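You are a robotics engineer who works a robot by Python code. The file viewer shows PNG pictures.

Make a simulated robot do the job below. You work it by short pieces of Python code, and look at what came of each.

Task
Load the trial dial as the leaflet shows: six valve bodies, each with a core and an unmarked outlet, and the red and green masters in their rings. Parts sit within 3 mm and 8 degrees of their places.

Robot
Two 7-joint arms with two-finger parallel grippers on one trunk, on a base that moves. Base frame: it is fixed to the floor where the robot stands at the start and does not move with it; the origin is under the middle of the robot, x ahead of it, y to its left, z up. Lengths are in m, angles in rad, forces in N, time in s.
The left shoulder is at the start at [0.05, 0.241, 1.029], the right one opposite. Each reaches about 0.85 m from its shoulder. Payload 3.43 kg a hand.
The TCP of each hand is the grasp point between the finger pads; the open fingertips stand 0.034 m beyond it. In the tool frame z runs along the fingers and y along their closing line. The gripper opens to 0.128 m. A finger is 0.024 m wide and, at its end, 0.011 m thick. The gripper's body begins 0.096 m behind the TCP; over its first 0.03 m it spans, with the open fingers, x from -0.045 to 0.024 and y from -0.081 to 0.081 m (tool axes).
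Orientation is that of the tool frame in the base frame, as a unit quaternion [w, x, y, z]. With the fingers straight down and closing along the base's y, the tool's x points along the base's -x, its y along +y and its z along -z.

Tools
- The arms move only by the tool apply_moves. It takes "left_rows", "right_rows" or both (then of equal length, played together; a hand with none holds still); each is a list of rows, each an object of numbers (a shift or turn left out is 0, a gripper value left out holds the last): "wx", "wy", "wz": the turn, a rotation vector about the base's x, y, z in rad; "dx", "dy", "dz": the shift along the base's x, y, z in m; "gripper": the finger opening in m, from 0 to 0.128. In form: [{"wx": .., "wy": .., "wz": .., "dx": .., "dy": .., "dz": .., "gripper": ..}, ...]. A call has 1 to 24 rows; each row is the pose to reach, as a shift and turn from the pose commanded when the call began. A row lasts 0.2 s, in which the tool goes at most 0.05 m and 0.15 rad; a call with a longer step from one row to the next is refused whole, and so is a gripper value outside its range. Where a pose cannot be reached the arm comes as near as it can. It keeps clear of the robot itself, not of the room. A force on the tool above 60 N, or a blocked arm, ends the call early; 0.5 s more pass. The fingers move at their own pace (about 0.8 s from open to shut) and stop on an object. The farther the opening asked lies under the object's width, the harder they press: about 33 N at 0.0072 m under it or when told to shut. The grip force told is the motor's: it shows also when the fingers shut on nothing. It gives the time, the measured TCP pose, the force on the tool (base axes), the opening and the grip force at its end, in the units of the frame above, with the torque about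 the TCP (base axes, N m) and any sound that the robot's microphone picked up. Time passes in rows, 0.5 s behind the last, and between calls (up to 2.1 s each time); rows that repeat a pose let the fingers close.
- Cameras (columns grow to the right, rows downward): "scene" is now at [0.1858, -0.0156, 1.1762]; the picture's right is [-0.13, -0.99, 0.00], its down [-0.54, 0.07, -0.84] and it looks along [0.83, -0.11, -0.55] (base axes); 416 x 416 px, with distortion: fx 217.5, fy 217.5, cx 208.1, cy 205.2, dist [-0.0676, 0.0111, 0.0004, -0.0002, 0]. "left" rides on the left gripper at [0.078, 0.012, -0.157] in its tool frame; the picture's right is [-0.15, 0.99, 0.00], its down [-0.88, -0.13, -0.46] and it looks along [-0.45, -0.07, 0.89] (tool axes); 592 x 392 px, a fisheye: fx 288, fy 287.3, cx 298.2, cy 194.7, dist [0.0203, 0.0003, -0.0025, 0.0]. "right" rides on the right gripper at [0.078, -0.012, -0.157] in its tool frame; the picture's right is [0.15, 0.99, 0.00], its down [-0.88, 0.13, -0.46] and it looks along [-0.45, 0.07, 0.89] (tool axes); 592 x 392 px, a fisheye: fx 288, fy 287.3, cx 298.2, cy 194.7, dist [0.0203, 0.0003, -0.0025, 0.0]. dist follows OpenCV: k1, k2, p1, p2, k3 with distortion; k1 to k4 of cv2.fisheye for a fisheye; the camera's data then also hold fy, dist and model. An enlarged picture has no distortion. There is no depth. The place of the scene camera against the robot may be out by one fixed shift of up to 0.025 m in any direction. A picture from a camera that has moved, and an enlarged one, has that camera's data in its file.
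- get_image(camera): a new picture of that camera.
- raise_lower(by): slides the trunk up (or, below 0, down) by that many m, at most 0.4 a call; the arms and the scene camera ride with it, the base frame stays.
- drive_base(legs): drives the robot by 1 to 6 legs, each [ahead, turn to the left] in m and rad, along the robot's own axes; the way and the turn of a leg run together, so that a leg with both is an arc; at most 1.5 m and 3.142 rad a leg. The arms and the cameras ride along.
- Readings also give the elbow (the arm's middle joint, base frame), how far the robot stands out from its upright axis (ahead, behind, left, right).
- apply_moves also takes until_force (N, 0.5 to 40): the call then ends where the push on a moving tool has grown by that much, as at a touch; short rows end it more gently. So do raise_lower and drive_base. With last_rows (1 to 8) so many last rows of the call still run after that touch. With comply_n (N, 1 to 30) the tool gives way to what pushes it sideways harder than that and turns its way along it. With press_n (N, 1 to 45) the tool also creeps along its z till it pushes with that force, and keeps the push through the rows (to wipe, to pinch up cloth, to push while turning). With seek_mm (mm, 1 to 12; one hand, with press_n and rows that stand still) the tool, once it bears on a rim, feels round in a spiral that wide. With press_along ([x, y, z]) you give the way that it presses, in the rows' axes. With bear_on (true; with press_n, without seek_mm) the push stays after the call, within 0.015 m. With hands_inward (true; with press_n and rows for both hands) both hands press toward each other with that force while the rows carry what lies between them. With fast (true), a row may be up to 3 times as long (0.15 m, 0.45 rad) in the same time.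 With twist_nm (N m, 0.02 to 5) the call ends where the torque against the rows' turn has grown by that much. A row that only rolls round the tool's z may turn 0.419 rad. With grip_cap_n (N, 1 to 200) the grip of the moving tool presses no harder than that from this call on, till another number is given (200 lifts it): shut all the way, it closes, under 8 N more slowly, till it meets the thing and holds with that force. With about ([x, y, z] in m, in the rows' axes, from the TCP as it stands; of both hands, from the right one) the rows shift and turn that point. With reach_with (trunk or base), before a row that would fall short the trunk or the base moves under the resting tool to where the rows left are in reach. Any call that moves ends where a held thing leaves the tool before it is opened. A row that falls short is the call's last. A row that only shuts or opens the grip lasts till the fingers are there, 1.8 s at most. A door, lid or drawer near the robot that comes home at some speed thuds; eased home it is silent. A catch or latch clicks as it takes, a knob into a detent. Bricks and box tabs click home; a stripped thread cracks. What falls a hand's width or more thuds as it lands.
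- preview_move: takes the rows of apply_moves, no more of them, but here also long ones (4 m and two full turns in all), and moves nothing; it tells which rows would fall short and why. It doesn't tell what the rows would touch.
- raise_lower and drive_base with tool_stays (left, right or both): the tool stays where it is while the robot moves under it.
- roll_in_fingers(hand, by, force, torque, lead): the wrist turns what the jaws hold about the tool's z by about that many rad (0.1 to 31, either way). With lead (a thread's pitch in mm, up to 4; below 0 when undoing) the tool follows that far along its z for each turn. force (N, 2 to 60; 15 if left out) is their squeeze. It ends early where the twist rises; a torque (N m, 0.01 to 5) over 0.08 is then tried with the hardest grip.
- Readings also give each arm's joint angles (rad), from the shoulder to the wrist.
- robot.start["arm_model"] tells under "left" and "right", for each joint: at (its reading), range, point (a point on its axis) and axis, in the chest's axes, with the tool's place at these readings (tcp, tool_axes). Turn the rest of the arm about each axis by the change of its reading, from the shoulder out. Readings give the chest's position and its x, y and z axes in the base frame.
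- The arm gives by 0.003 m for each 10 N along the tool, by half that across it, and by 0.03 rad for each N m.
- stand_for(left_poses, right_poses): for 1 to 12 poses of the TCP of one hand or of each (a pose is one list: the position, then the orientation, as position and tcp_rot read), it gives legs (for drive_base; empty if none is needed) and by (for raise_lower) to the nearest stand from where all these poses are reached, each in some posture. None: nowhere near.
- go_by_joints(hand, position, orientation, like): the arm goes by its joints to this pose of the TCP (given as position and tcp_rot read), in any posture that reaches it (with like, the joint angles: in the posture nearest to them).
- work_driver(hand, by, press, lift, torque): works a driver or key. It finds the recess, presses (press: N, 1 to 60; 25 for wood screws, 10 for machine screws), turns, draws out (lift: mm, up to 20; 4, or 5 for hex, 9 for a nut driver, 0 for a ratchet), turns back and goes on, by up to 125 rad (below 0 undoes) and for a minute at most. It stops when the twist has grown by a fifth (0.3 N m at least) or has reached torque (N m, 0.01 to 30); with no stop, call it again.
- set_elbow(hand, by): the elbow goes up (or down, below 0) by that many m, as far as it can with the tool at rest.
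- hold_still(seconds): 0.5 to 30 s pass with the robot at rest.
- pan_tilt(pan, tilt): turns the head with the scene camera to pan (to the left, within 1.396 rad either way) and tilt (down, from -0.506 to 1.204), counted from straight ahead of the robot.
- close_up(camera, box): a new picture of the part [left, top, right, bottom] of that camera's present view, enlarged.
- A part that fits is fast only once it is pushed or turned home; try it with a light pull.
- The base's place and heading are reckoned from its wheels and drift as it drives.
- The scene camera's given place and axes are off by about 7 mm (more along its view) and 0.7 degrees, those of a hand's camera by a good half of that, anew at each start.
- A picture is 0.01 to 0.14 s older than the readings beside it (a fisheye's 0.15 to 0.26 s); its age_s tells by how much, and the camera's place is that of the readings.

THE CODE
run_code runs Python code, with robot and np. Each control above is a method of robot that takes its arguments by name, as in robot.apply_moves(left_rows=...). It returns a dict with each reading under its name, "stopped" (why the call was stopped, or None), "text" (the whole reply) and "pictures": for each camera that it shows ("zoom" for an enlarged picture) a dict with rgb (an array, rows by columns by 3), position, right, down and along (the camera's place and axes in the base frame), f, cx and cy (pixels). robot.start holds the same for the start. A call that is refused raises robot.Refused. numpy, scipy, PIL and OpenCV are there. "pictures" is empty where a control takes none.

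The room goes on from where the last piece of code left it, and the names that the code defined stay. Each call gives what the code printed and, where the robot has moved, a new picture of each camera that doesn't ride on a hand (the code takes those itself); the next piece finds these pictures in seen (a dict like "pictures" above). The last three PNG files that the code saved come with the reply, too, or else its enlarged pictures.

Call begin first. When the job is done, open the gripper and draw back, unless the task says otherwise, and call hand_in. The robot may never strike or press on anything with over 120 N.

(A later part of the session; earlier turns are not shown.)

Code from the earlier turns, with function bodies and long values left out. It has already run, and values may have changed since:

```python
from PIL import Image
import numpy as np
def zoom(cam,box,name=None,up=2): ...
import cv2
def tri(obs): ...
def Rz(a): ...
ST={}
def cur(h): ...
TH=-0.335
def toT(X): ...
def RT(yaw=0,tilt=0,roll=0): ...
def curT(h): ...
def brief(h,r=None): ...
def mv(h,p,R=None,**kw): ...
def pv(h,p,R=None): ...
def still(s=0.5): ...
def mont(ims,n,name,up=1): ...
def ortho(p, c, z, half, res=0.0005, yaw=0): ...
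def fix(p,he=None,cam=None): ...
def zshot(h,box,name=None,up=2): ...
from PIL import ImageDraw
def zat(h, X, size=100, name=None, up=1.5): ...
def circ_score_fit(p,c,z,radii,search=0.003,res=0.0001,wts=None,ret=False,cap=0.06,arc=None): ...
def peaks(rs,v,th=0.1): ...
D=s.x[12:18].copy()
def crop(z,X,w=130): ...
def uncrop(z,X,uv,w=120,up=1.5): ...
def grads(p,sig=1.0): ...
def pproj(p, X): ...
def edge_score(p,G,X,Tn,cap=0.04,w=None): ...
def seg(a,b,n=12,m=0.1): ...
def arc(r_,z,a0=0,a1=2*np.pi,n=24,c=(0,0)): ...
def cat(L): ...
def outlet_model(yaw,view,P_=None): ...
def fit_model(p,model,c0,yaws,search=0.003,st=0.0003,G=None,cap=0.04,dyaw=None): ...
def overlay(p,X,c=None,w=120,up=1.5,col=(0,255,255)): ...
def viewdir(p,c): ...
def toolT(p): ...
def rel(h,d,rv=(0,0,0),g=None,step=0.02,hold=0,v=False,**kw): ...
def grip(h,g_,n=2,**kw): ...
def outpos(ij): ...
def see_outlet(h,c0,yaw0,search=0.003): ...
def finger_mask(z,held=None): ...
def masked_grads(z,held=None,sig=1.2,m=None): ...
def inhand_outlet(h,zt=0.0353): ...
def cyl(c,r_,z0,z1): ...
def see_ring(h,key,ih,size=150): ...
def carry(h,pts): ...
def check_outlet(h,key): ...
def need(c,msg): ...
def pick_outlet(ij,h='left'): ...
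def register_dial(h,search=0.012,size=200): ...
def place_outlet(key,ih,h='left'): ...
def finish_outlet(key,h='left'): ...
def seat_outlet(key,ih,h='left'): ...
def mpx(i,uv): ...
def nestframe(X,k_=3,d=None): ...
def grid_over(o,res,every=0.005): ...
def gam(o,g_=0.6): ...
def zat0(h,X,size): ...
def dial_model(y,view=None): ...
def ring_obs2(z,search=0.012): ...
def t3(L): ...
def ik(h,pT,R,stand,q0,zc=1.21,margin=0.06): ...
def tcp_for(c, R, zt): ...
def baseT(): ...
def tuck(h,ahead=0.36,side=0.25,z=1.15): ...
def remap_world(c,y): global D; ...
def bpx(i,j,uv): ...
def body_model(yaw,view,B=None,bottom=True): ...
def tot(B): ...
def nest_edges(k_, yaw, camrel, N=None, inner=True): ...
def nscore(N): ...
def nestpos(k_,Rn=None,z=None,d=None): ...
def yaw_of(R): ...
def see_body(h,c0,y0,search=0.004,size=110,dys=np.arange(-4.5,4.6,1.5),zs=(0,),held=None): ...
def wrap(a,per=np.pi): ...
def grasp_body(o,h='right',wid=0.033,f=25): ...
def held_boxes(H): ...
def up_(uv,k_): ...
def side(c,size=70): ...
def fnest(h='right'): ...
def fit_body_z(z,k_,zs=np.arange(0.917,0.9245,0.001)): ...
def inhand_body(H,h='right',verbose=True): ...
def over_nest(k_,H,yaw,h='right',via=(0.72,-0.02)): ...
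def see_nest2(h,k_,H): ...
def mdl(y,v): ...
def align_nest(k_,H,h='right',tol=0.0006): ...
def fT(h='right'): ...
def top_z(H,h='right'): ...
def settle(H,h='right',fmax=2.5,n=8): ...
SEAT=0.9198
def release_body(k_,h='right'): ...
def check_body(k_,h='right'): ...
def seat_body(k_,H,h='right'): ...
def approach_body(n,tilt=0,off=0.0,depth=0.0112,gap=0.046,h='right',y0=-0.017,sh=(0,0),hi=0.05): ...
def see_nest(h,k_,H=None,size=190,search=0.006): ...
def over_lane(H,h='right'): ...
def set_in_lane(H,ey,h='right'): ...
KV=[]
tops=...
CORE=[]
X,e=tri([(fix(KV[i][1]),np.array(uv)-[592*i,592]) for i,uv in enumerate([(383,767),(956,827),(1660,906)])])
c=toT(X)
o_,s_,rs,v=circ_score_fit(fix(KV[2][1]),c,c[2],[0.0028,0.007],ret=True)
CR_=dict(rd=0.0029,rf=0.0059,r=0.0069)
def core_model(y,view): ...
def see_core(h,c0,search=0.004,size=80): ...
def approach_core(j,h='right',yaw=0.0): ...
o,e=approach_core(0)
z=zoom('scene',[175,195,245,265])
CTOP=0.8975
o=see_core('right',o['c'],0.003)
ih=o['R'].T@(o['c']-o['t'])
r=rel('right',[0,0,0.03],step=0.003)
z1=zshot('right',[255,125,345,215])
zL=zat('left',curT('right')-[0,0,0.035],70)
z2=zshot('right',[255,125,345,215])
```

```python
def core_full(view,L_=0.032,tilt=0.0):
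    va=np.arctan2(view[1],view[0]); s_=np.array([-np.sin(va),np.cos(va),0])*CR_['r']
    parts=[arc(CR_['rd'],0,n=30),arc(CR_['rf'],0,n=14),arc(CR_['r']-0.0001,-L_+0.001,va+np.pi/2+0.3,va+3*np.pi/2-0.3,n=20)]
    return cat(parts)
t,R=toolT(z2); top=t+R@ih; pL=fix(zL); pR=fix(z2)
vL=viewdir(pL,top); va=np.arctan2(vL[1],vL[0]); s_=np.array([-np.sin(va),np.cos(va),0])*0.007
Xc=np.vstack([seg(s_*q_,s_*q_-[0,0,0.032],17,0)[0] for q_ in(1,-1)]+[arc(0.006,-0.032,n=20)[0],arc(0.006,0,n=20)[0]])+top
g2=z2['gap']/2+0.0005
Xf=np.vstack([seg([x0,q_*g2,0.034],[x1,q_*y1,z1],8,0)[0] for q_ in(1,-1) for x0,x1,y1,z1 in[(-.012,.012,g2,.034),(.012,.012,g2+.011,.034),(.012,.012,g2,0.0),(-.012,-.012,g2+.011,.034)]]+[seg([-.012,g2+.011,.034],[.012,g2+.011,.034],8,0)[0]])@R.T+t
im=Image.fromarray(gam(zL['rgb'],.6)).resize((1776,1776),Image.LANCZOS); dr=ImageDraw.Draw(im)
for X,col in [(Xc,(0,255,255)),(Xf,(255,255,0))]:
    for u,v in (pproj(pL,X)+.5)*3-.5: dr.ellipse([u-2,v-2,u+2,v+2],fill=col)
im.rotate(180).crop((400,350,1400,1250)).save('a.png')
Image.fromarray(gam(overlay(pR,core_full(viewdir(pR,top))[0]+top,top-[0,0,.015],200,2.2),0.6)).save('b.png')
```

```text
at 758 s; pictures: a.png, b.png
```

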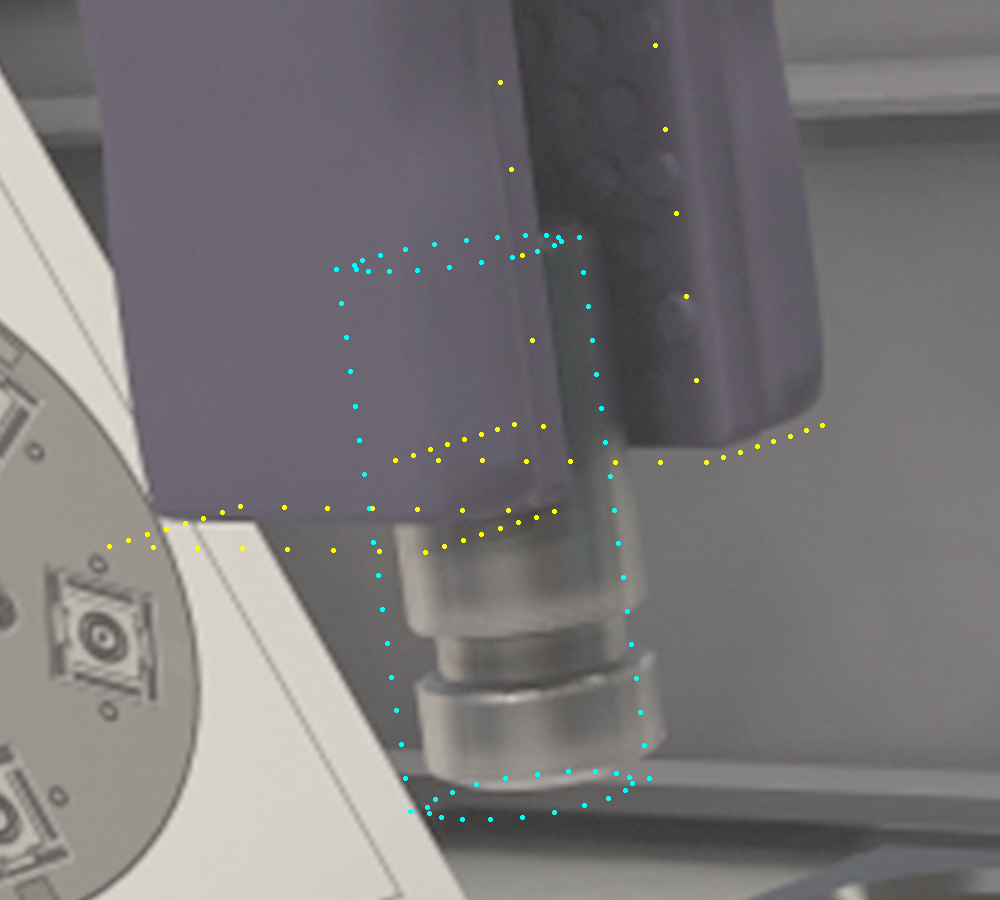

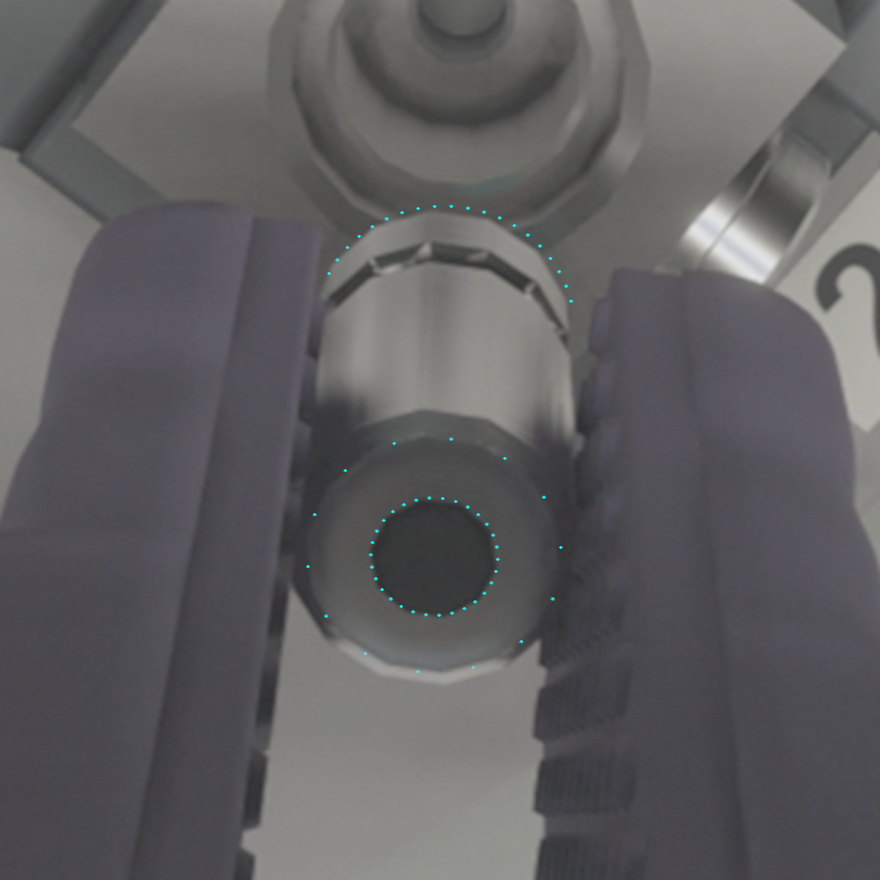

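```python
CL_=0.031
def see_bore(h,k_,ih,search=0.005):
    c0=nestpos(k_,z=SEAT); z=zat(h,c0,110); p=fix(z); t,R=toolT(z)
    G=masked_grads(z,[cyl(ih,0.0076,ih[2]-0.001,ih[2]+CL_+0.001)],1.0)
    mdl=lambda y,v:cat([body_model(y,v,bottom=False),arc(0.0119,0,n=40)])
    c,y,sc=fit_model(p,mdl,c0,(k_-1)*np.pi/3+D[3]+np.radians(np.arange(-3,3.1,1.5)),search,0.0004,G=G,cap=0.02)
    bot=t+R@(ih+[0,0,CL_]); return dict(c=c,sc=sc,err=c-bot,im=gam(overlay(p,mdl(y,viewdir(p,c))[0]+c,c,240,1.0),0.7))
def core_bottom(h,ih): p,R=cur(h); return toT(p+R@(ih+[0,0,CL_]))
def align_core(k_,ih,h='right',tol=0.0005):
    for it in range(5):
        b=see_bore(h,k_,ih); e=b['err']; print('bore',k_,round(b['sc'],2),(b['c']-nestpos(k_,z=SEAT))*1000,e*1000); need(b['sc']>0.2 and np.abs(e[:2]).max()<0.007,'bore not found')
        if np.linalg.norm(e[:2])<tol: break
        rel(h,[e[0]*0.8,e[1]*0.8,-0.001 if e[2]<-0.002 else 0]); still()
    return b
def over_body(k_,ih,yaw=0,h='right'):
    R=RT(yaw); p=nestpos(k_,z=SEAT+0.005)-(Rz(TH).T@R)@(ih+[0,0,CL_]); p0=curT(h)
    carry(h,[([p0[0],p0[1],max(p0[2],1.01)],None),([p[0],p[1],1.01],R)]); mv(h,p,R,step=0.015); still()
over_body(2,ih)
b=align_core(2,ih); s0=side(nestpos(2,z=0.925),60)
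r=rel('right',[0,0,b['err'][2]-0.020],step=0.001,until_force=3); print(r['stopped']); still(); brief('right'); print(fT(),(core_bottom('right',ih)[2]-SEAT)*1000)
mont([b['im'],cv2.resize(gam(s0,.7),(480,480)),cv2.resize(gam(side(nestpos(2,z=0.925),60),.7),(480,480))],3,'m.png',1.25)
```

```text
right t 759.4 pT [0.6736 0.2894 1.0106] z [-0.004 -0.003 -1.   ] yaw 0.003 FT [0.3 0.2 1. ] gap 0.0127 gf 16.7 q [1.765, 0.08, -1.775, 1.304, 1.81, -1.445, 1.63] stopped None
right t 760.5 pT [0.6737 0.2897 0.9758] z [-0.004 -0.003 -1.   ] yaw 0.001 FT [-0.4 -0.   0.5] gap 0.0127 gf 16.1 q [1.707, 0.073, -1.817, 1.302, 1.77, -1.384, 1.635] stopped None
bore 2 0.37 [-0.2   0.92  0.  ] [-0.318   0.7809 -5.4876]
bore 2 0.35 [-0.12  0.44  0.  ] [-0.5693 -0.2484 -4.1468]
bore 2 0.34 [0.28 0.92 0.  ] [-0.5891 -0.3819 -2.8247]
bore 2 0.34 [ 1.24 -0.04  0.  ] [ 0.6635  0.2411 -2.74  ]
bore 2 0.35 [0.52 1.88 0.  ] [ 0.6677  0.2441 -1.5084]
stopped in row 21 (right hand): the force on the tool changed by as much as was asked; the commanded pose now lies on the row's line, as far along as the tool got
right t 770.8 pT [0.6738 0.2901 0.9561] z [-0.004 -0.003 -1.   ] yaw 0.003 FT [-1.5 -0.9 -0.1] gap 0.0127 gf 16.1 q [1.669, 0.068, -1.831, 1.295, 1.738, -1.358, 1.637] stopped None
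[0.1174 0.2103 0.07  ] -15.078902444268794
at 771 s; pictures: scene, m.png
```

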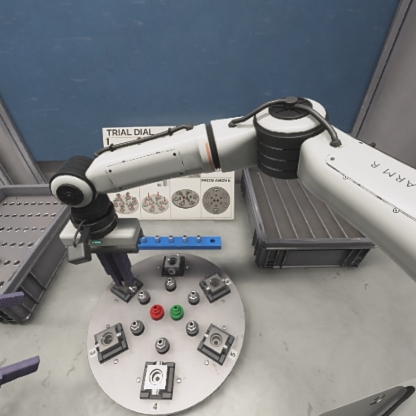

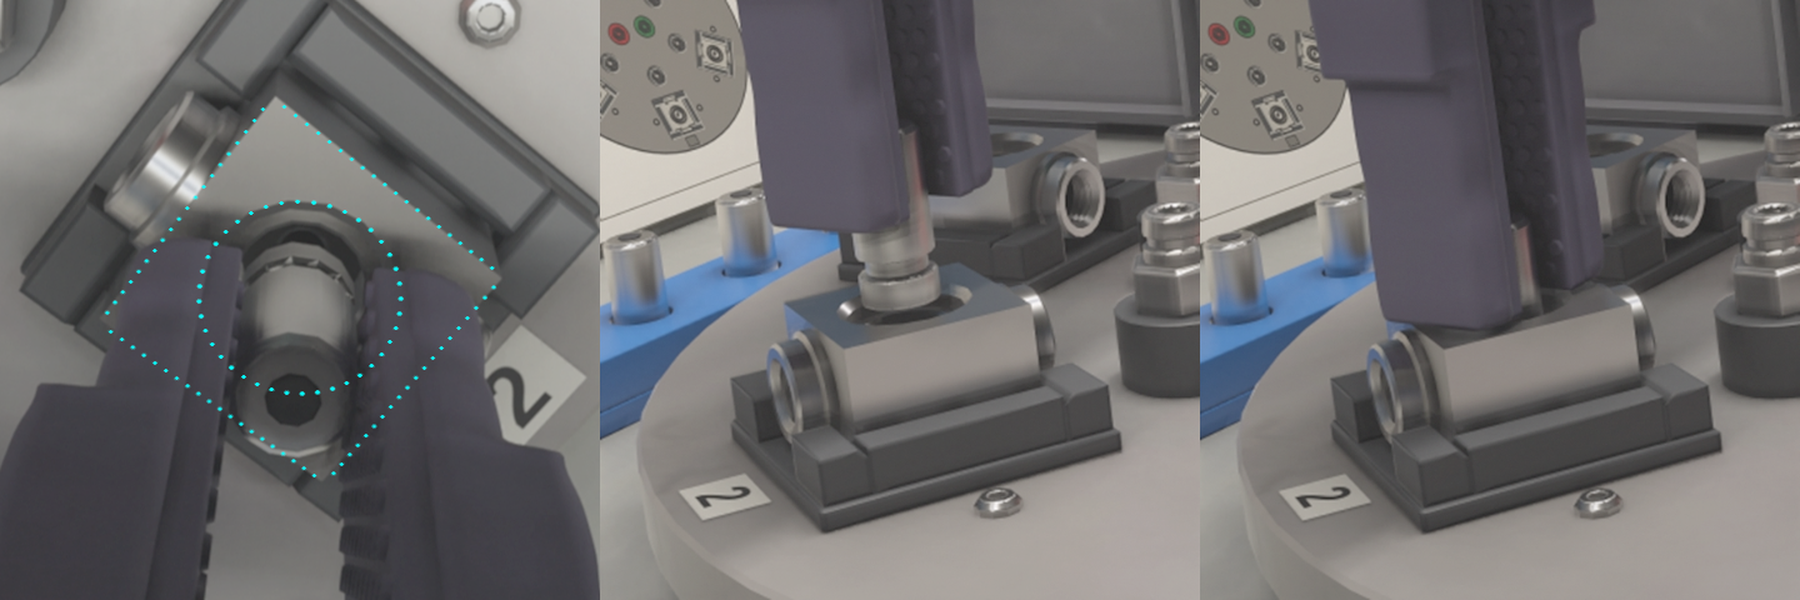

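```python
for i in range(3):
    rel('right',[0,0,-0.0008],step=0.0008); still(); print(fT(),(core_bottom('right',ih)[2]-SEAT)*1000)
    if fT()[2]>3.5: break
s1=side(nestpos(2,z=0.925),60)
rel('right',[0,0,0.0012]); grip('right',0.024,2); rel('right',[0,0,0.04],step=0.01); still()
s2=side(nestpos(2,z=0.925),60); z=zat('right',nestpos(2,z=0.925),100)
mont([gam(s1,.7),gam(s2,.7),gam(z['rgb'],.7)],3,'m.png')
```

```text
[0.0923 0.191  2.74  ] -15.078907103555972
[-0.1219 -0.3495  4.29  ] -15.0817061366737
at 776 s; pictures: scene, m.png
```

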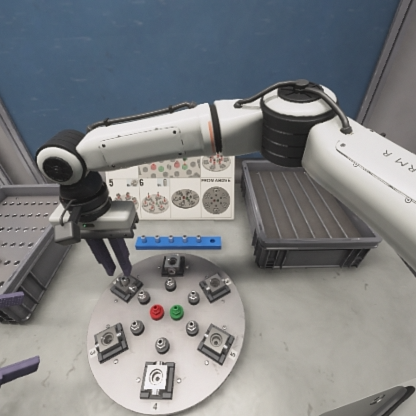

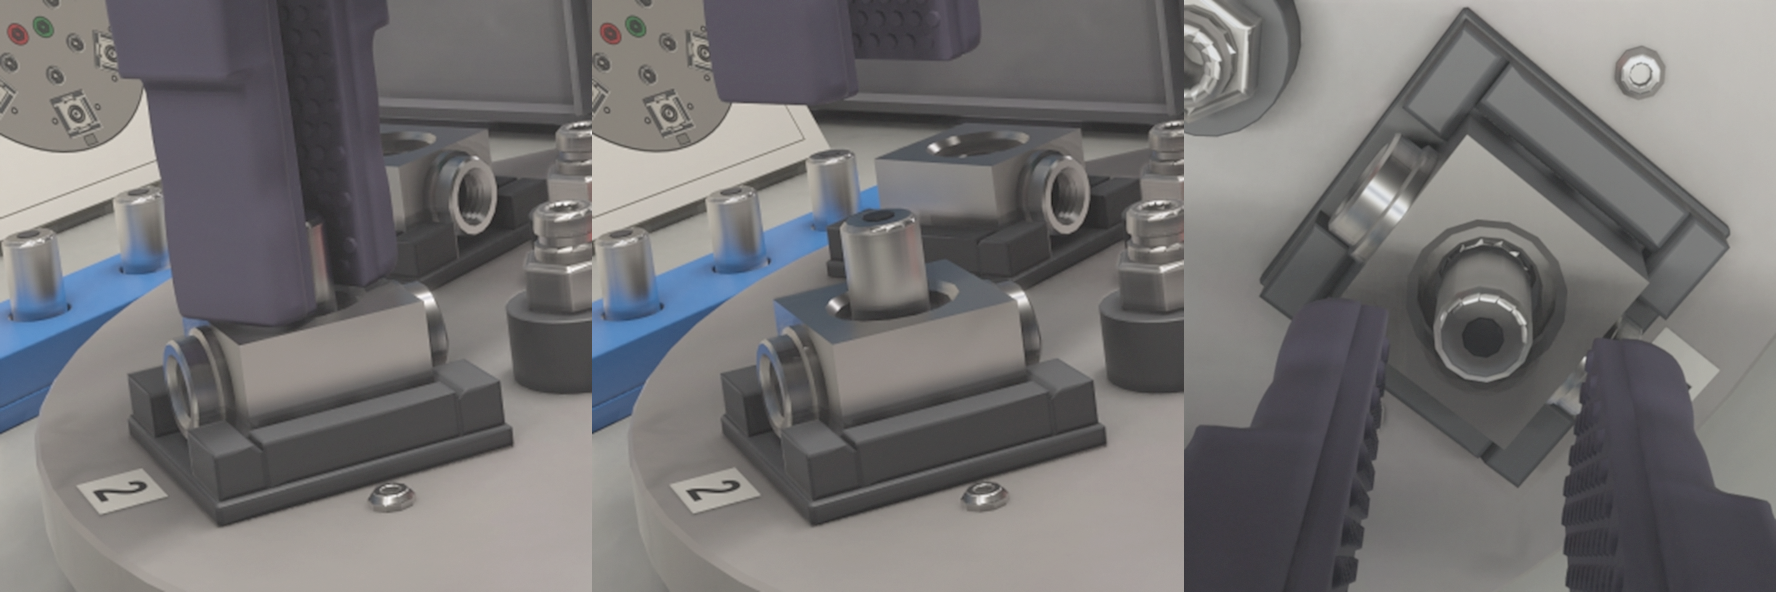

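```python
carry('left',[([0.46,0.47,1.05],RT(-0.6,0.6)),([0.44,0.52,1.12],RT(0))])
def pick_core(j,h='right'):
    p0=curT(h); carry(h,[([p0[0],p0[1],max(p0[2],1.01)],None),([CORE[j][0]-0.01,CORE[j][1],1.01],RT(0))])
    o,e=approach_core(j,h)
    r=rel(h,[e[0],e[1],e[2]-0.0125],step=0.003,until_force=3); need(not r['stopped'],'touched'); still()
    o=see_core(h,o['c'],0.003); e=o['c']-o['tip']; print('down',round(o['sc'],2),e*1000); need(np.abs(e[:2]).max()<0.0025,'off')
    if abs(e[1])>0.0007: rel(h,[0,e[1]*0.8,0])
    grip(h,0.0,2,grip_cap_n=18); still(); brief(h); need(0.012<ST[h+'_finger_gap']<0.0142,'bad gap')
    o=see_core(h,o['c'],0.003); ih=o['R'].T@(o['c']-o['t']); print('gripped',round(o['sc'],2),ih*1000)
    r=rel(h,[0,0,0.03],step=0.003); need(not r['stopped'],'stopped'); still(); need(0.012<ST[h+'_finger_gap']<0.0142,'lost')
    z=zshot(h,[255,125,345,215]); p=fix(z); t,R=toolT(z); c0=t+R@ih
    c,y,sc=fit_model(p,core_model,c0,[0],0.002,0.0003,G=masked_grads(z,None,1.0)); ih=R.T@(c-t); print('lifted',round(sc,2),ih*1000)
    return ih,gam(overlay(p,core_full(viewdir(p,c),0.031)[0]+c,c-[0,0,.012],200,1.2),0.7)
def place_core(k_,ih,yaw=0,h='right'):
    over_body(k_,ih,yaw,h); b=align_core(k_,ih,h,0.0007)
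    for it in range(4):
        r=rel(h,[0,0,SEAT-0.019-core_bottom(h,ih)[2]],step=0.001,until_force=3); Fs=toT(r[h+'_contact_force']); still(); dep=SEAT-core_bottom(h,ih)[2]; print(r['stopped'] is not None,Fs,fT(h),'depth',round(dep*1000,1))
        if dep>0.0132: break
        need(dep>0.006,'on the step')
        F=fT(h); d=np.clip(F[:2]*0.0003,-0.0006,0.0006); rel(h,[d[0],d[1],0]); still()
    need(dep>0.0132,'not down')
    for i in range(3):
        if fT(h)[2]>1.5: break
        rel(h,[0,0,-0.0008],step=0.0008); still(); print(fT(h),round((SEAT-core_bottom(h,ih)[2])*1000,1))
    rel(h,[0,0,0.0007]); grip(h,0.024,2); need(ST[h+'_finger_gap']>0.022,'not open'); rel(h,[0,0,0.04],step=0.01); still()
    z=zat(h,nestpos(k_,z=0.925),100); return [b['im'],cv2.resize(gam(z['rgb'],.7),(480,480))]
ims=[]
for j,k_ in [(1,3),(2,4)]:
    ih,im=pick_core(j); ims+=[im]+place_core(k_,ih); mont(ims,3,'m.png')
```

```text
left t 778.9 pT [0.4402 0.52   1.1194] z [-0.004 -0.001 -1.   ] yaw -0.001 FT [ 0.8  0.3 -0.4] gap 0.1281 gf 0.0 q [1.515, 1.203, -1.073, 2.021, 1.758, -1.983, 0.41] stopped None
right t 781.7 pT [0.8234 0.1278 1.0083] z [-0.001  0.006 -1.   ] yaw 0.001 FT [-0.1 -0.1  0.3] gap 0.0239 gf 0.1 q [1.735, 0.543, -1.792, 1.34, 1.742, -1.466, 1.216] stopped None
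right t 784.2 pT [0.8319 0.1269 0.9469] z [ 0.002 -0.002 -1.   ] yaw -0.005 FT [0.7 0.4 0. ] gap 0.0259 gf 0.1 q [1.628, 0.517, -1.834, 1.283, 1.684, -1.358, 1.196] stopped None
hover [0.8311 0.1283 0.8975] 0.87 [ -1.8264   0.3908 -13.8962]
low 0.87 [ 0.2043 -0.8893 -3.3565]
down 0.89 [ 0.4502 -0.4151 11.9493]
right t 790.2 pT [0.8303 0.1273 0.9188] z [ 0.002 -0.002 -1.   ] yaw -0.005 FT [ 0.  -0.1 -0.3] gap 0.0129 gf 15.9 q [1.578, 0.508, -1.841, 1.272, 1.655, -1.316, 1.203] stopped None
gripped 0.77 [-0.4528 -0.0034 22.0574]
lifted 0.8 [-0.4925  0.0368 22.0575]
right t 796.2 pT [0.555  0.2916 1.0101] z [-0.003  0.006 -1.   ] yaw -0.001 FT [-0.5  0.  -0.7] gap 0.0129 gf 16.2 q [1.77, 0.005, -1.728, 1.593, 1.77, -1.407, 1.998] stopped None
right t 797.2 pT [0.5539 0.2916 0.9786] z [ 0.005  0.005 -1.   ] yaw -0.001 FT [ 0.1 -0.4  0.1] gap 0.0129 gf 16.1 q [1.73, -0.01, -1.791, 1.597, 1.721, -1.347, 2.014] stopped None
bore 3 0.29 [-1.24  1.56  0.  ] [-1.8207  1.3033 -3.6677]
bore 3 0.28 [-1.72  0.68  0.  ] [-0.6403  0.3193 -3.0589]
bore 3 0.27 [-1.64  0.6   0.  ] [-0.3695  0.2244 -2.6699]
True [-0.3162 -0.0042 -1.    ] [ 0.3564  0.0711 -0.46  ] depth 12.6
True [-0.0245 -0.538  -0.4   ] [ 0.1429  0.198  -0.67  ] depth 12.4
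True [ 0.8583 -0.3365 -0.2   ] [ 0.4747 -0.0253 -0.29  ] depth 13.4
[ 0.2566  0.2058 -0.08  ] 13.4
[-0.3625 -0.3274 -0.33  ] 15.2
[ 0.0908 -0.1696  0.09  ] 15.7
right t 820.5 pT [0.8225 0.1684 1.0089] z [ 0.002  0.    -1.   ] yaw 0.001 FT [0.4 0.4 0.4] gap 0.0236 gf 0.1 q [1.723, 0.407, -1.787, 1.204, 1.756, -1.477, 1.213] stopped None
right t 822.7 pT [0.8326 0.1688 0.9469] z [ 0.004 -0.001 -1.   ] yaw -0.003 FT [ 0.  -0.1  0. ] gap 0.0257 gf 0.1 q [1.604, 0.382, -1.803, 1.136, 1.689, -1.384, 1.187] stopped None
hover [0.8313 0.1683 0.8975] 0.9 [ -1.5439  -1.6856 -15.5446]
low 0.89 [ 0.0776  0.4624 -2.713 ]
down 0.89 [-0.3837 -0.2124 12.5804]
right t 828.6 pT [0.8312 0.1673 0.9198] z [ 0.004  0.001 -1.   ] yaw -0.004 FT [1.  0.  0.2] gap 0.0126 gf 16.0 q [1.569, 0.377, -1.836, 1.131, 1.681, -1.328, 1.187] stopped None
gripped 0.72 [ 0.1029  0.0341 21.4176]
lifted 0.78 [ 0.3033  0.1333 21.4165]
right t 834.6 pT [0.4968 0.1924 1.0093] z [ 0.002  0.    -1.   ] yaw 0.005 FT [ 0.5  0.6 -0.1] gap 0.0126 gf 16.5 q [1.81, 0.178, -1.717, 2.079, 1.728, -1.37, 2.307] stopped None
right t 835.6 pT [0.4964 0.1913 0.9775] z [-0.004 -0.003 -1.   ] yaw -0.004 FT [-0.4 -0.3 -0.7] gap 0.0126 gf 15.9 q [1.768, 0.166, -1.794, 2.086, 1.651, -1.311, 2.335] stopped None
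bore 4 0.33 [-1.32  0.76  0.  ] [-1.2514  0.6487 -4.3001]
bore 4 0.3 [-1.64  2.12  0.  ] [ 0.1237  0.7433 -5.3462]
bore 4 0.3 [-0.68  0.92  0.  ] [-0.1971 -0.4095 -3.234 ]
True [ 0.2343 -0.9773 -0.4   ] [-0.0586 -0.3487 -0.1   ] depth 12.4
True [ 0.575  -0.4351 -0.8   ] [-0.1075 -0.2386 -0.47  ] depth 12.7
True [ 0.85    0.2959 -0.4   ] [ 0.1151 -0.3305 -0.36  ] depth 12.7
True [-0.6366  0.3078 -0.5   ] [-0.1359 -0.005  -0.71  ] depth 13.8
[ 0.0094  0.2468 -0.43  ] 13.8
[-0.4089 -0.4071 -0.48  ] 14.5
[ 0.0916  0.0107 -0.3   ] 14.4
at 858 s; pictures: scene, m.png
```

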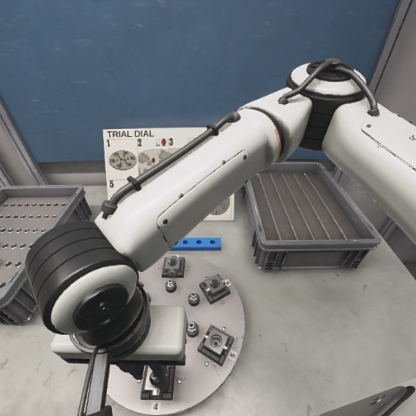

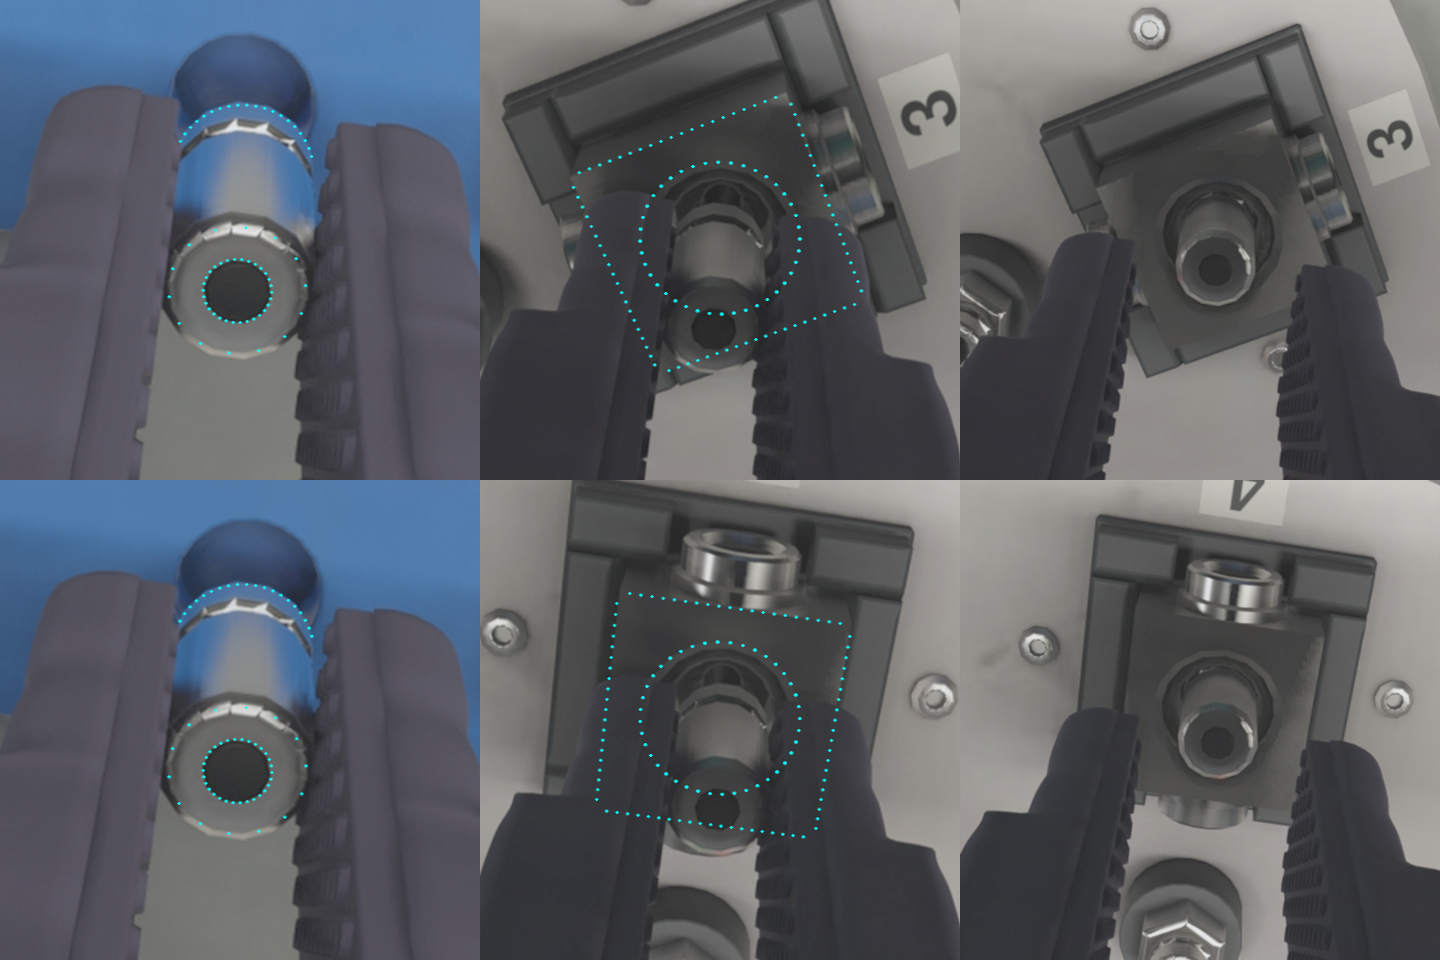

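```python
carry('right',[([0.50,0.19,1.02],None),([0.76,0.12,1.03],RT(0))])
carry('left',[([0.45,0.47,1.05],RT(-0.6,0.6)),([0.48,0.42,1.0],RT(-0.9,0.9))]); still()
def core_height(h,k_,size=60):
    c0=nestpos(k_,z=SEAT); z=zat(h,c0+[0,0,0.003],size); p=fix(z); G=masked_grads(z,None,1.0); a=(k_-1)*np.pi/3+D[3]
    def bm(y,v):
        X,Tn=body_model(y,v,bottom=False); R=Rz(y); L=[(X,Tn)]+[seg(R@[sx*.017,sy*.017,0],R@[sx*.017,sy*.017,-0.012],8) for sx in(1,-1) for sy in(1,-1) if (R@[sx,sy,0])@v<0.3]; return cat(L)
    c,y,sc=fit_model(p,bm,c0,a+np.radians(np.arange(-3,3.1,1.5)),0.011,0.0005,G=G,cap=0.03); v=viewdir(p,c); va=np.arctan2(v[1],v[0]); sdir=np.array([-np.sin(va),np.cos(va),0])
    X,Tn=cat([arc(CR_['rd'],0,n=30),arc(CR_['rf'],0,va-1.5,va+1.5,n=14)]+[seg(sdir*q_*0.0069-[0,0,.002],sdir*q_*0.0069-[0,0,.012],8) for q_ in(1,-1)])
    dd=np.array([sdir*s_+[0,0,hh] for s_ in np.arange(-0.0015,0.00151,0.0001) for hh in np.arange(0.011,0.022,0.0001)])
    sc2=edge_score(p,G,X[None]+(c+dd)[:,None],Tn[None],0.04); d=dd[sc2.argmax()]
    print('core',k_,'proud mm',round(d[2]*1000,1),'side',round(d@sdir*1000,1),round(sc,2),round(sc2.max(),2))
    im=gam(overlay(p,np.vstack([bm(y,v)[0]+c,X+c+d]),c,240,1.0),0.65); return im[::-1,::-1] if h!='scene' else im
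mont([core_height('left',k_) for k_ in (2,3,4)],3,'m.png',1.25)
```

```text
right t 860.1 pT [0.7604 0.1206 1.0292] z [-0.001  0.004 -1.   ] yaw 0.003 FT [-0.3 -0.3 -0.5] gap 0.0237 gf 0.0 q [1.789, 0.625, -1.765, 1.627, 1.745, -1.496, 1.415] stopped None
left t 864.1 pT [0.4805 0.4203 1.001 ] z [ 0.483 -0.614 -0.624] yaw -0.904 FT [ 0.7  0.5 -0.9] gap 0.1281 gf 0.0 q [1.065, 1.552, -1.356, 2.131, 2.25, -0.789, -1.196] stopped None
core 2 proud mm 12.7 side 0.3 0.74 0.76
core 3 proud mm 15.5 side 0.4 0.71 0.76
core 4 proud mm 11.0 side 0.7 0.33 0.03
at 865 s; pictures: scene, m.png
```

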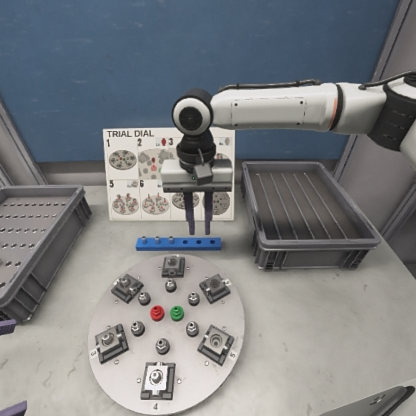

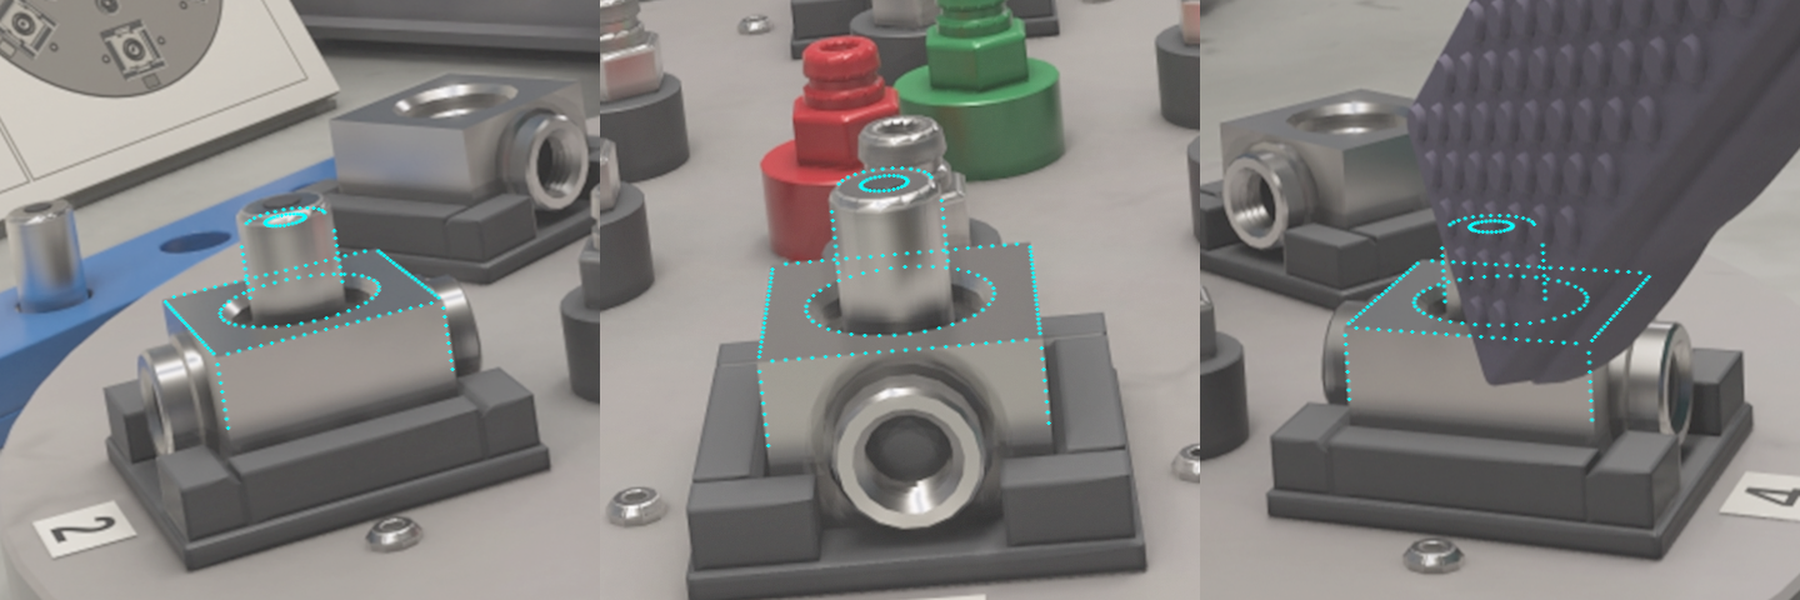

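```python
carry('left',[([0.45,0.47,1.06],RT(-0.6,0.6)),([0.44,0.52,1.12],RT(0))])
def place_core(k_,ih,yaw=0,h='right'):
    over_body(k_,ih,yaw,h); b=align_core(k_,ih,h,0.0007)
    for it in range(4):
        r=rel(h,[0,0,SEAT-0.019-core_bottom(h,ih)[2]],step=0.001,until_force=3); Fs=toT(r[h+'_contact_force']); still(); dep=SEAT-core_bottom(h,ih)[2]; print(r['stopped'] is not None,Fs,fT(h),'depth',round(dep*1000,1))
        if dep>0.0115: break
        need(dep>0.006,'on the step')
        F=fT(h); d=np.clip(F[:2]*0.0003,-0.0006,0.0006); rel(h,[d[0],d[1],0]); still()
    need(dep>0.0115,'not down')
    for i in range(7):
        if fT(h)[2]>2.0: break
        rel(h,[0,0,-0.0008],step=0.0008); still(); print(fT(h),round((SEAT-core_bottom(h,ih)[2])*1000,1))
    rel(h,[0,0,0.0007]); grip(h,0.024,2); need(ST[h+'_finger_gap']>0.022,'not open'); rel(h,[0,0,0.04],step=0.01); still()
    z=zat(h,nestpos(k_,z=0.925),100); return [b['im'],cv2.resize(gam(z['rgb'],.7),(480,480))]
ims=[]
for j,k_ in [(3,5),(4,6),(5,1)]:
    ih,im=pick_core(j); ims+=[im]+place_core(k_,ih); mont(ims,3,'m.png')
```

```text
left t 867.9 pT [0.4388 0.5192 1.1213] z [ 0.002 -0.002 -1.   ] yaw -0.003 FT [-0.1 -0.1 -0.1] gap 0.1281 gf 0.0 q [1.499, 1.203, -1.054, 2.03, 1.759, -1.983, 0.415] stopped None
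right t 869.2 pT [0.8227 0.2073 1.0103] z [-0.009 -0.008 -1.   ] yaw -0.007 FT [-0.4  0.4 -0.3] gap 0.0237 gf 0.0 q [1.676, 0.264, -1.733, 1.018, 1.733, -1.518, 1.187] stopped None
right t 871.3 pT [0.8347 0.2075 0.9479] z [ 0.006  0.001 -1.   ] yaw -0.003 FT [ 0.6 -0.6  0.7] gap 0.0257 gf 0.0 q [1.576, 0.244, -1.78, 0.962, 1.689, -1.401, 1.152] stopped None
hover [0.8331 0.2087 0.8975] 0.88 [ -3.3078   0.1402 -14.7682]
low 0.89 [ 0.067  -0.6408 -3.8115]
down 0.9 [ 0.1618  0.4097 12.1296]
right t 877.2 pT [0.8317 0.2059 0.9192] z [ 0.006  0.001 -1.   ] yaw -0.003 FT [ 0.1 -0.2  0.2] gap 0.0129 gf 16.7 q [1.529, 0.243, -1.785, 0.962, 1.662, -1.361, 1.161] stopped None
gripped 0.76 [-0.2631 -0.0135 21.9867]
lifted 0.81 [-0.363   0.0269 21.9873]
right t 883.0 pT [0.5538 0.0868 1.0085] z [-0.003  0.004 -1.   ] yaw 0.006 FT [ 0.4 -0.7 -0.4] gap 0.0129 gf 16.4 q [1.827, 0.623, -1.768, 2.346, 1.688, -1.389, 2.128] stopped None
right t 884.0 pT [0.5521 0.09   0.9777] z [-0.001 -0.004 -1.   ] yaw -0.001 FT [ 0.9 -0.  -0.1] gap 0.0129 gf 16.7 q [1.759, 0.59, -1.827, 2.33, 1.587, -1.358, 2.161] stopped None
bore 5 0.33 [-1.88 -1.    0.  ] [-1.6659 -1.7739 -4.9128]
bore 5 0.27 [-1.   -0.44  0.  ] [-0.7216  0.3261 -3.4943]
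bore 5 0.26 [-1.56 -0.04  0.  ] [ 0.2412  0.3038 -3.2694]
True [ 0.4023  0.6695 -0.6   ] [ 0.163   0.1097 -0.5   ] depth 13.4
[-0.0587 -0.1051 -0.41  ] 14.6
[ 0.0542  0.2094 -0.38  ] 14.6
[ 0.1528 -0.0739  0.02  ] 15.0
[ 0.446  -0.2471  1.84  ] 15.4
[ 0.0756 -0.2172  2.85  ] 15.5
right t 901.7 pT [0.824  0.2468 1.0089] z [-0.005 -0.005 -1.   ] yaw -0.001 FT [ 0.3 -0.5 -0.3] gap 0.0238 gf 0.1 q [1.658, 0.103, -1.73, 0.799, 1.738, -1.531, 1.127] stopped None
right t 904.7 pT [0.8331 0.2473 0.9459] z [ 0.005 -0.005 -1.   ] yaw 0.003 FT [-0.1  0.2  0. ] gap 0.0258 gf 0.2 q [1.543, 0.077, -1.74, 0.728, 1.672, -1.438, 1.089] stopped None
hover [0.8339 0.2469 0.8975] 0.9 [ -0.9533   0.0581 -16.0551]
low 0.87 [-0.4802 -1.0695 -1.0964]
down 0.85 [-1.1612 -1.0342 13.6777]
right t 911.0 pT [0.8325 0.248  0.9196] z [ 0.007 -0.007 -1.   ] yaw 0.001 FT [ 0.8 -0.4 -0.2] gap 0.0128 gf 16.6 q [1.525, 0.061, -1.824, 0.707, 1.73, -1.372, 1.079] stopped None
gripped 0.74 [ 0.9641 -0.0367 21.2873]
lifted 0.8 [ 0.9241  0.0033 21.2874]
right t 916.5 pT [0.6705 0.0884 1.0098] z [ 0.    -0.002 -1.   ] yaw 0.001 FT [-0.2  0.6 -0.7] gap 0.0128 gf 16.3 q [1.773, 0.745, -1.765, 2.035, 1.682, -1.456, 1.71] stopped None
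right t 917.5 pT [0.6697 0.0851 0.9773] z [-0.007  0.003 -1.   ] yaw 0.001 FT [-0.5 -0.5 -1. ] gap 0.0128 gf 16.3 q [1.728, 0.744, -1.82, 2.035, 1.618, -1.388, 1.714] stopped None
bore 6 0.34 [ 0.92 -0.52  0.  ] [ 1.984  -0.3351 -5.4384]
bore 6 0.37 [-0.12 -1.    0.  ] [-0.2186 -0.3391 -3.503 ]
True [ 0.3491 -0.0903 -1.6   ] [-0.0632 -0.2444  0.    ] depth 12.3
[-0.1683 -0.1857 -0.48  ] 12.6
[-0.1261 -0.0333 -0.39  ] 13.6
[ 0.2393  0.3163 -0.12  ] 14.1
[-0.2173  0.1679  2.45  ] 14.1
right t 933.8 pT [0.8221 0.2877 1.0101] z [-0.002 -0.002 -1.   ] yaw -0.001 FT [-0.9  0.4  1.5] gap 0.0237 gf 0.0 q [1.632, -0.127, -1.714, 0.428, 1.733, -1.567, 0.993] stopped None
right t 936.1 pT [0.8328 0.2872 0.9472] z [ 0.  0. -1.] yaw -0.001 FT [-0.1  0.9 -0.3] gap 0.0256 gf 0.2 q [1.496, -0.255, -1.73, 0.141, 1.7, -1.478, 0.84] stopped None
hover [0.8341 0.2878 0.8975] 0.91 [  0.5424  -0.7025 -15.9311]
low 0.87 [-0.9626  0.426  -6.0139]
down 0.88 [ 1.802   0.5281 12.1515]
right t 942.8 pT [0.8307 0.2862 0.9176] z [ 0.    0.01 -1.  ] yaw -0.001 FT [-0.3 -0.   0.3] gap 0.0128 gf 16.7 q [1.473, -0.188, -1.803, 0.276, 1.754, -1.412, 0.904] stopped None
gripped 0.77 [-1.898   0.1255 21.8453]
lifted 0.78 [-1.9978  0.2258 21.8463]
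right t 947.8 pT [0.7272 0.1891 1.0109] z [ 0.002  0.    -1.   ] yaw -0.001 FT [1.3 0.  0. ] gap 0.0128 gf 16.4 q [1.663, 0.428, -1.658, 1.545, 1.655, -1.525, 1.553] stopped None
right t 948.8 pT [0.7301 0.1879 0.9764] z [ 0.002  0.    -1.   ] yaw -0.001 FT [ 0.2  0.4 -0.2] gap 0.0128 gf 15.9 q [1.628, 0.424, -1.705, 1.539, 1.625, -1.463, 1.55] stopped None
bore 1 0.36 [0.68 1.64 0.  ] [-1.7031  0.4125 -3.7021]
bore 1 0.32 [-1.    1.24  0.  ] [-1.0169  0.4707 -1.6582]
bore 1 0.29 [0.76 0.68 0.  ] [ 0.1294  0.1337 -1.9156]
True [-0.3078 -0.6366  0.1   ] [-0.1696 -0.0908  0.63  ] depth 16.7
[-0.3556 -0.1344  2.66  ] 16.7
at 961 s; pictures: scene, m.png
```

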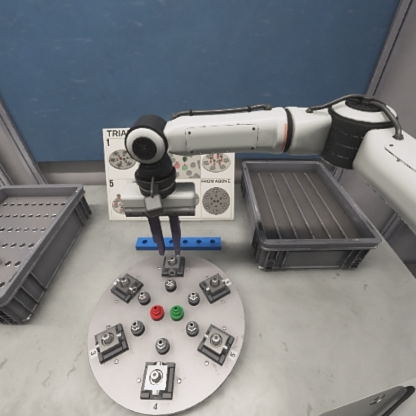

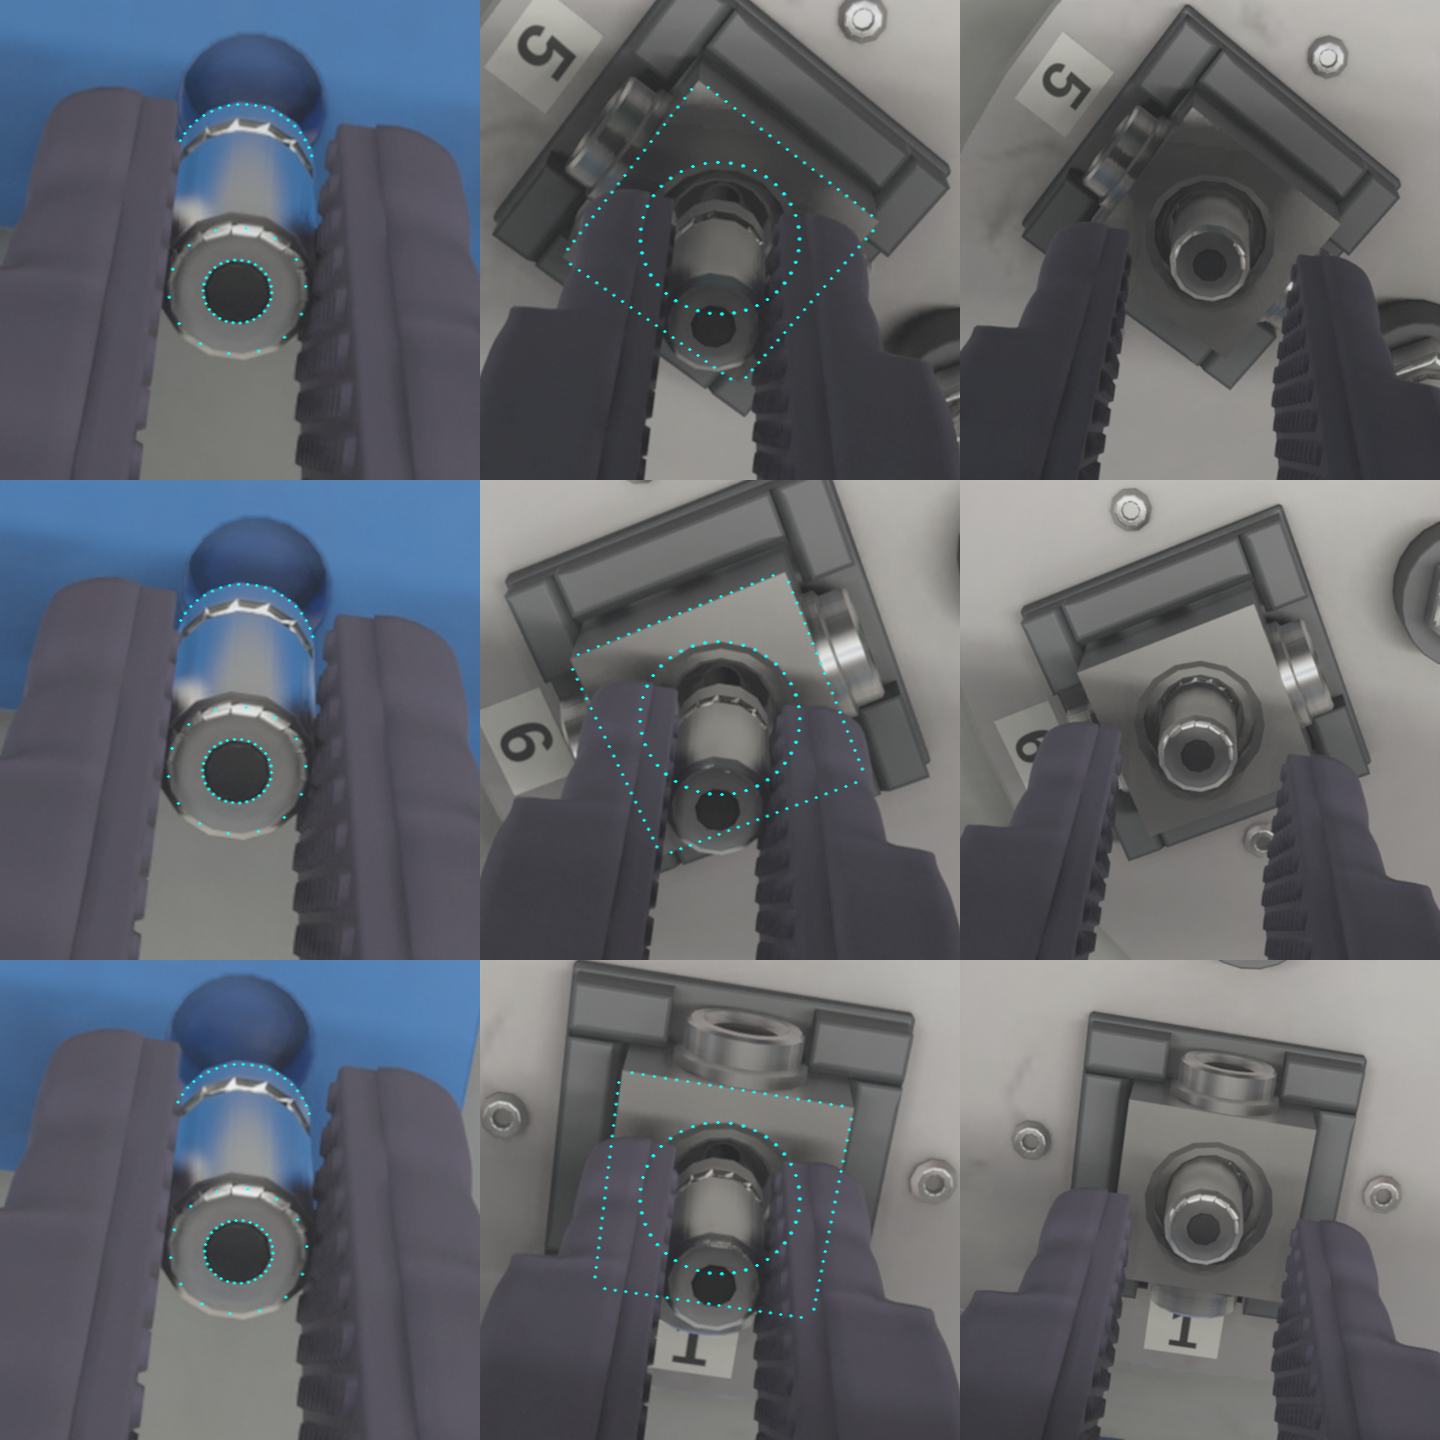

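```python
print(curT('right'))
carry('right',[([0.73,0.19,1.08],None)])
print(curT('right'))
brief('right')
```

```text
[0.7262 0.1887 0.9977]
right t 962.2 pT [0.7293 0.1895 1.0813] z [ 0.002  0.    -1.   ] yaw -0.001 FT [-0.2  0.3 -0.2] gap 0.024 gf 0.2 q [1.775, 0.414, -1.587, 1.494, 1.751, -1.651, 1.527] stopped None
[0.7293 0.1895 1.0813]
right t 962.2 pT [0.7293 0.1895 1.0813] z [ 0.002  0.    -1.   ] yaw -0.001 FT [-0.2  0.3 -0.2] gap 0.024 gf 0.2 q [1.775, 0.414, -1.587, 1.494, 1.751, -1.651, 1.527] stopped None
at 962 s; pictures: scene
```

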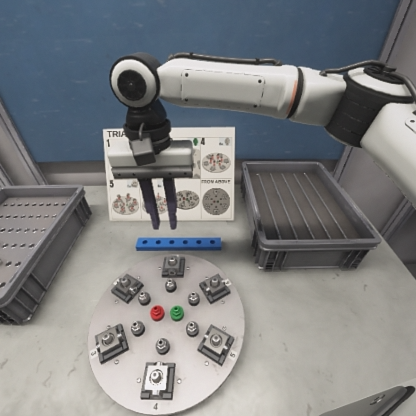

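```python
r=robot.close_up(camera='scene', box=[80,240,256,416])
from PIL import Image
Image.fromarray(r['pictures']['zoom']['rgb']).save('final_scene.png')
r=robot.get_image(camera='right')
Image.fromarray(r['pictures']['right']['rgb']).save('final_right.png')
```

```text
at 962 s; pictures: final_scene.png, final_right.png
```

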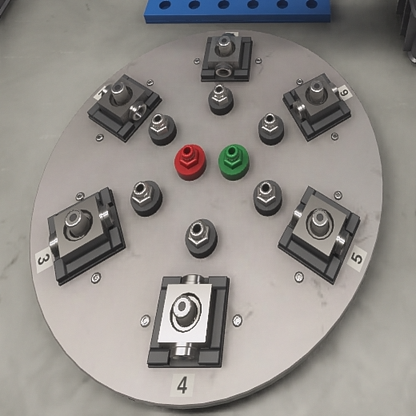

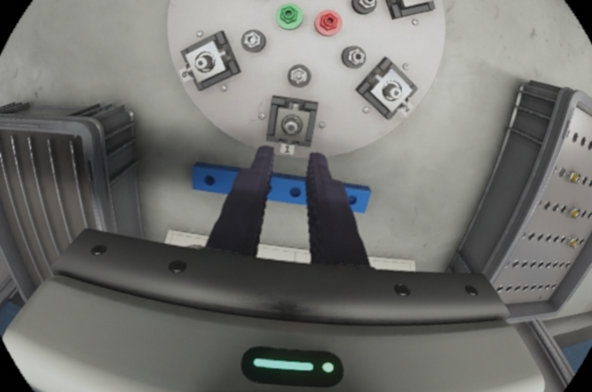

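```python
carry('right',[([0.62,-0.12,1.14],RT(0))])
grip('right',0.128,2)
brief('right'); brief('left')
z=zoom('scene',[100,118,240,228],'leaf.png',2.5)
z=zoom('scene',[80,240,256,416],'dial.png',2)
```

```text
right t 964.4 pT [ 0.6203 -0.1215  1.1401] z [ 0.002  0.    -1.   ] yaw -0.001 FT [ 0.5  0.4 -0.1] gap 0.024 gf 0.1 q [1.99, 1.464, -1.384, 2.365, 2.056, -1.948, 1.44] stopped None
right t 966.3 pT [ 0.6204 -0.1218  1.1404] z [-0.003 -0.005 -1.   ] yaw 0.001 FT [ 0.4 -0.2  0.7] gap 0.1275 gf 0.1 q [1.986, 1.461, -1.384, 2.361, 2.058, -1.951, 1.438] stopped None
left t 966.3 pT [0.4393 0.5188 1.1214] z [ 0.    -0.002 -1.   ] yaw -0.005 FT [ 0.2 -0.5  0.9] gap 0.1281 gf 0.1 q [1.508, 1.208, -1.065, 2.032, 1.759, -1.977, 0.41] stopped None
at 966 s; pictures: scene, leaf.png, dial.png
```

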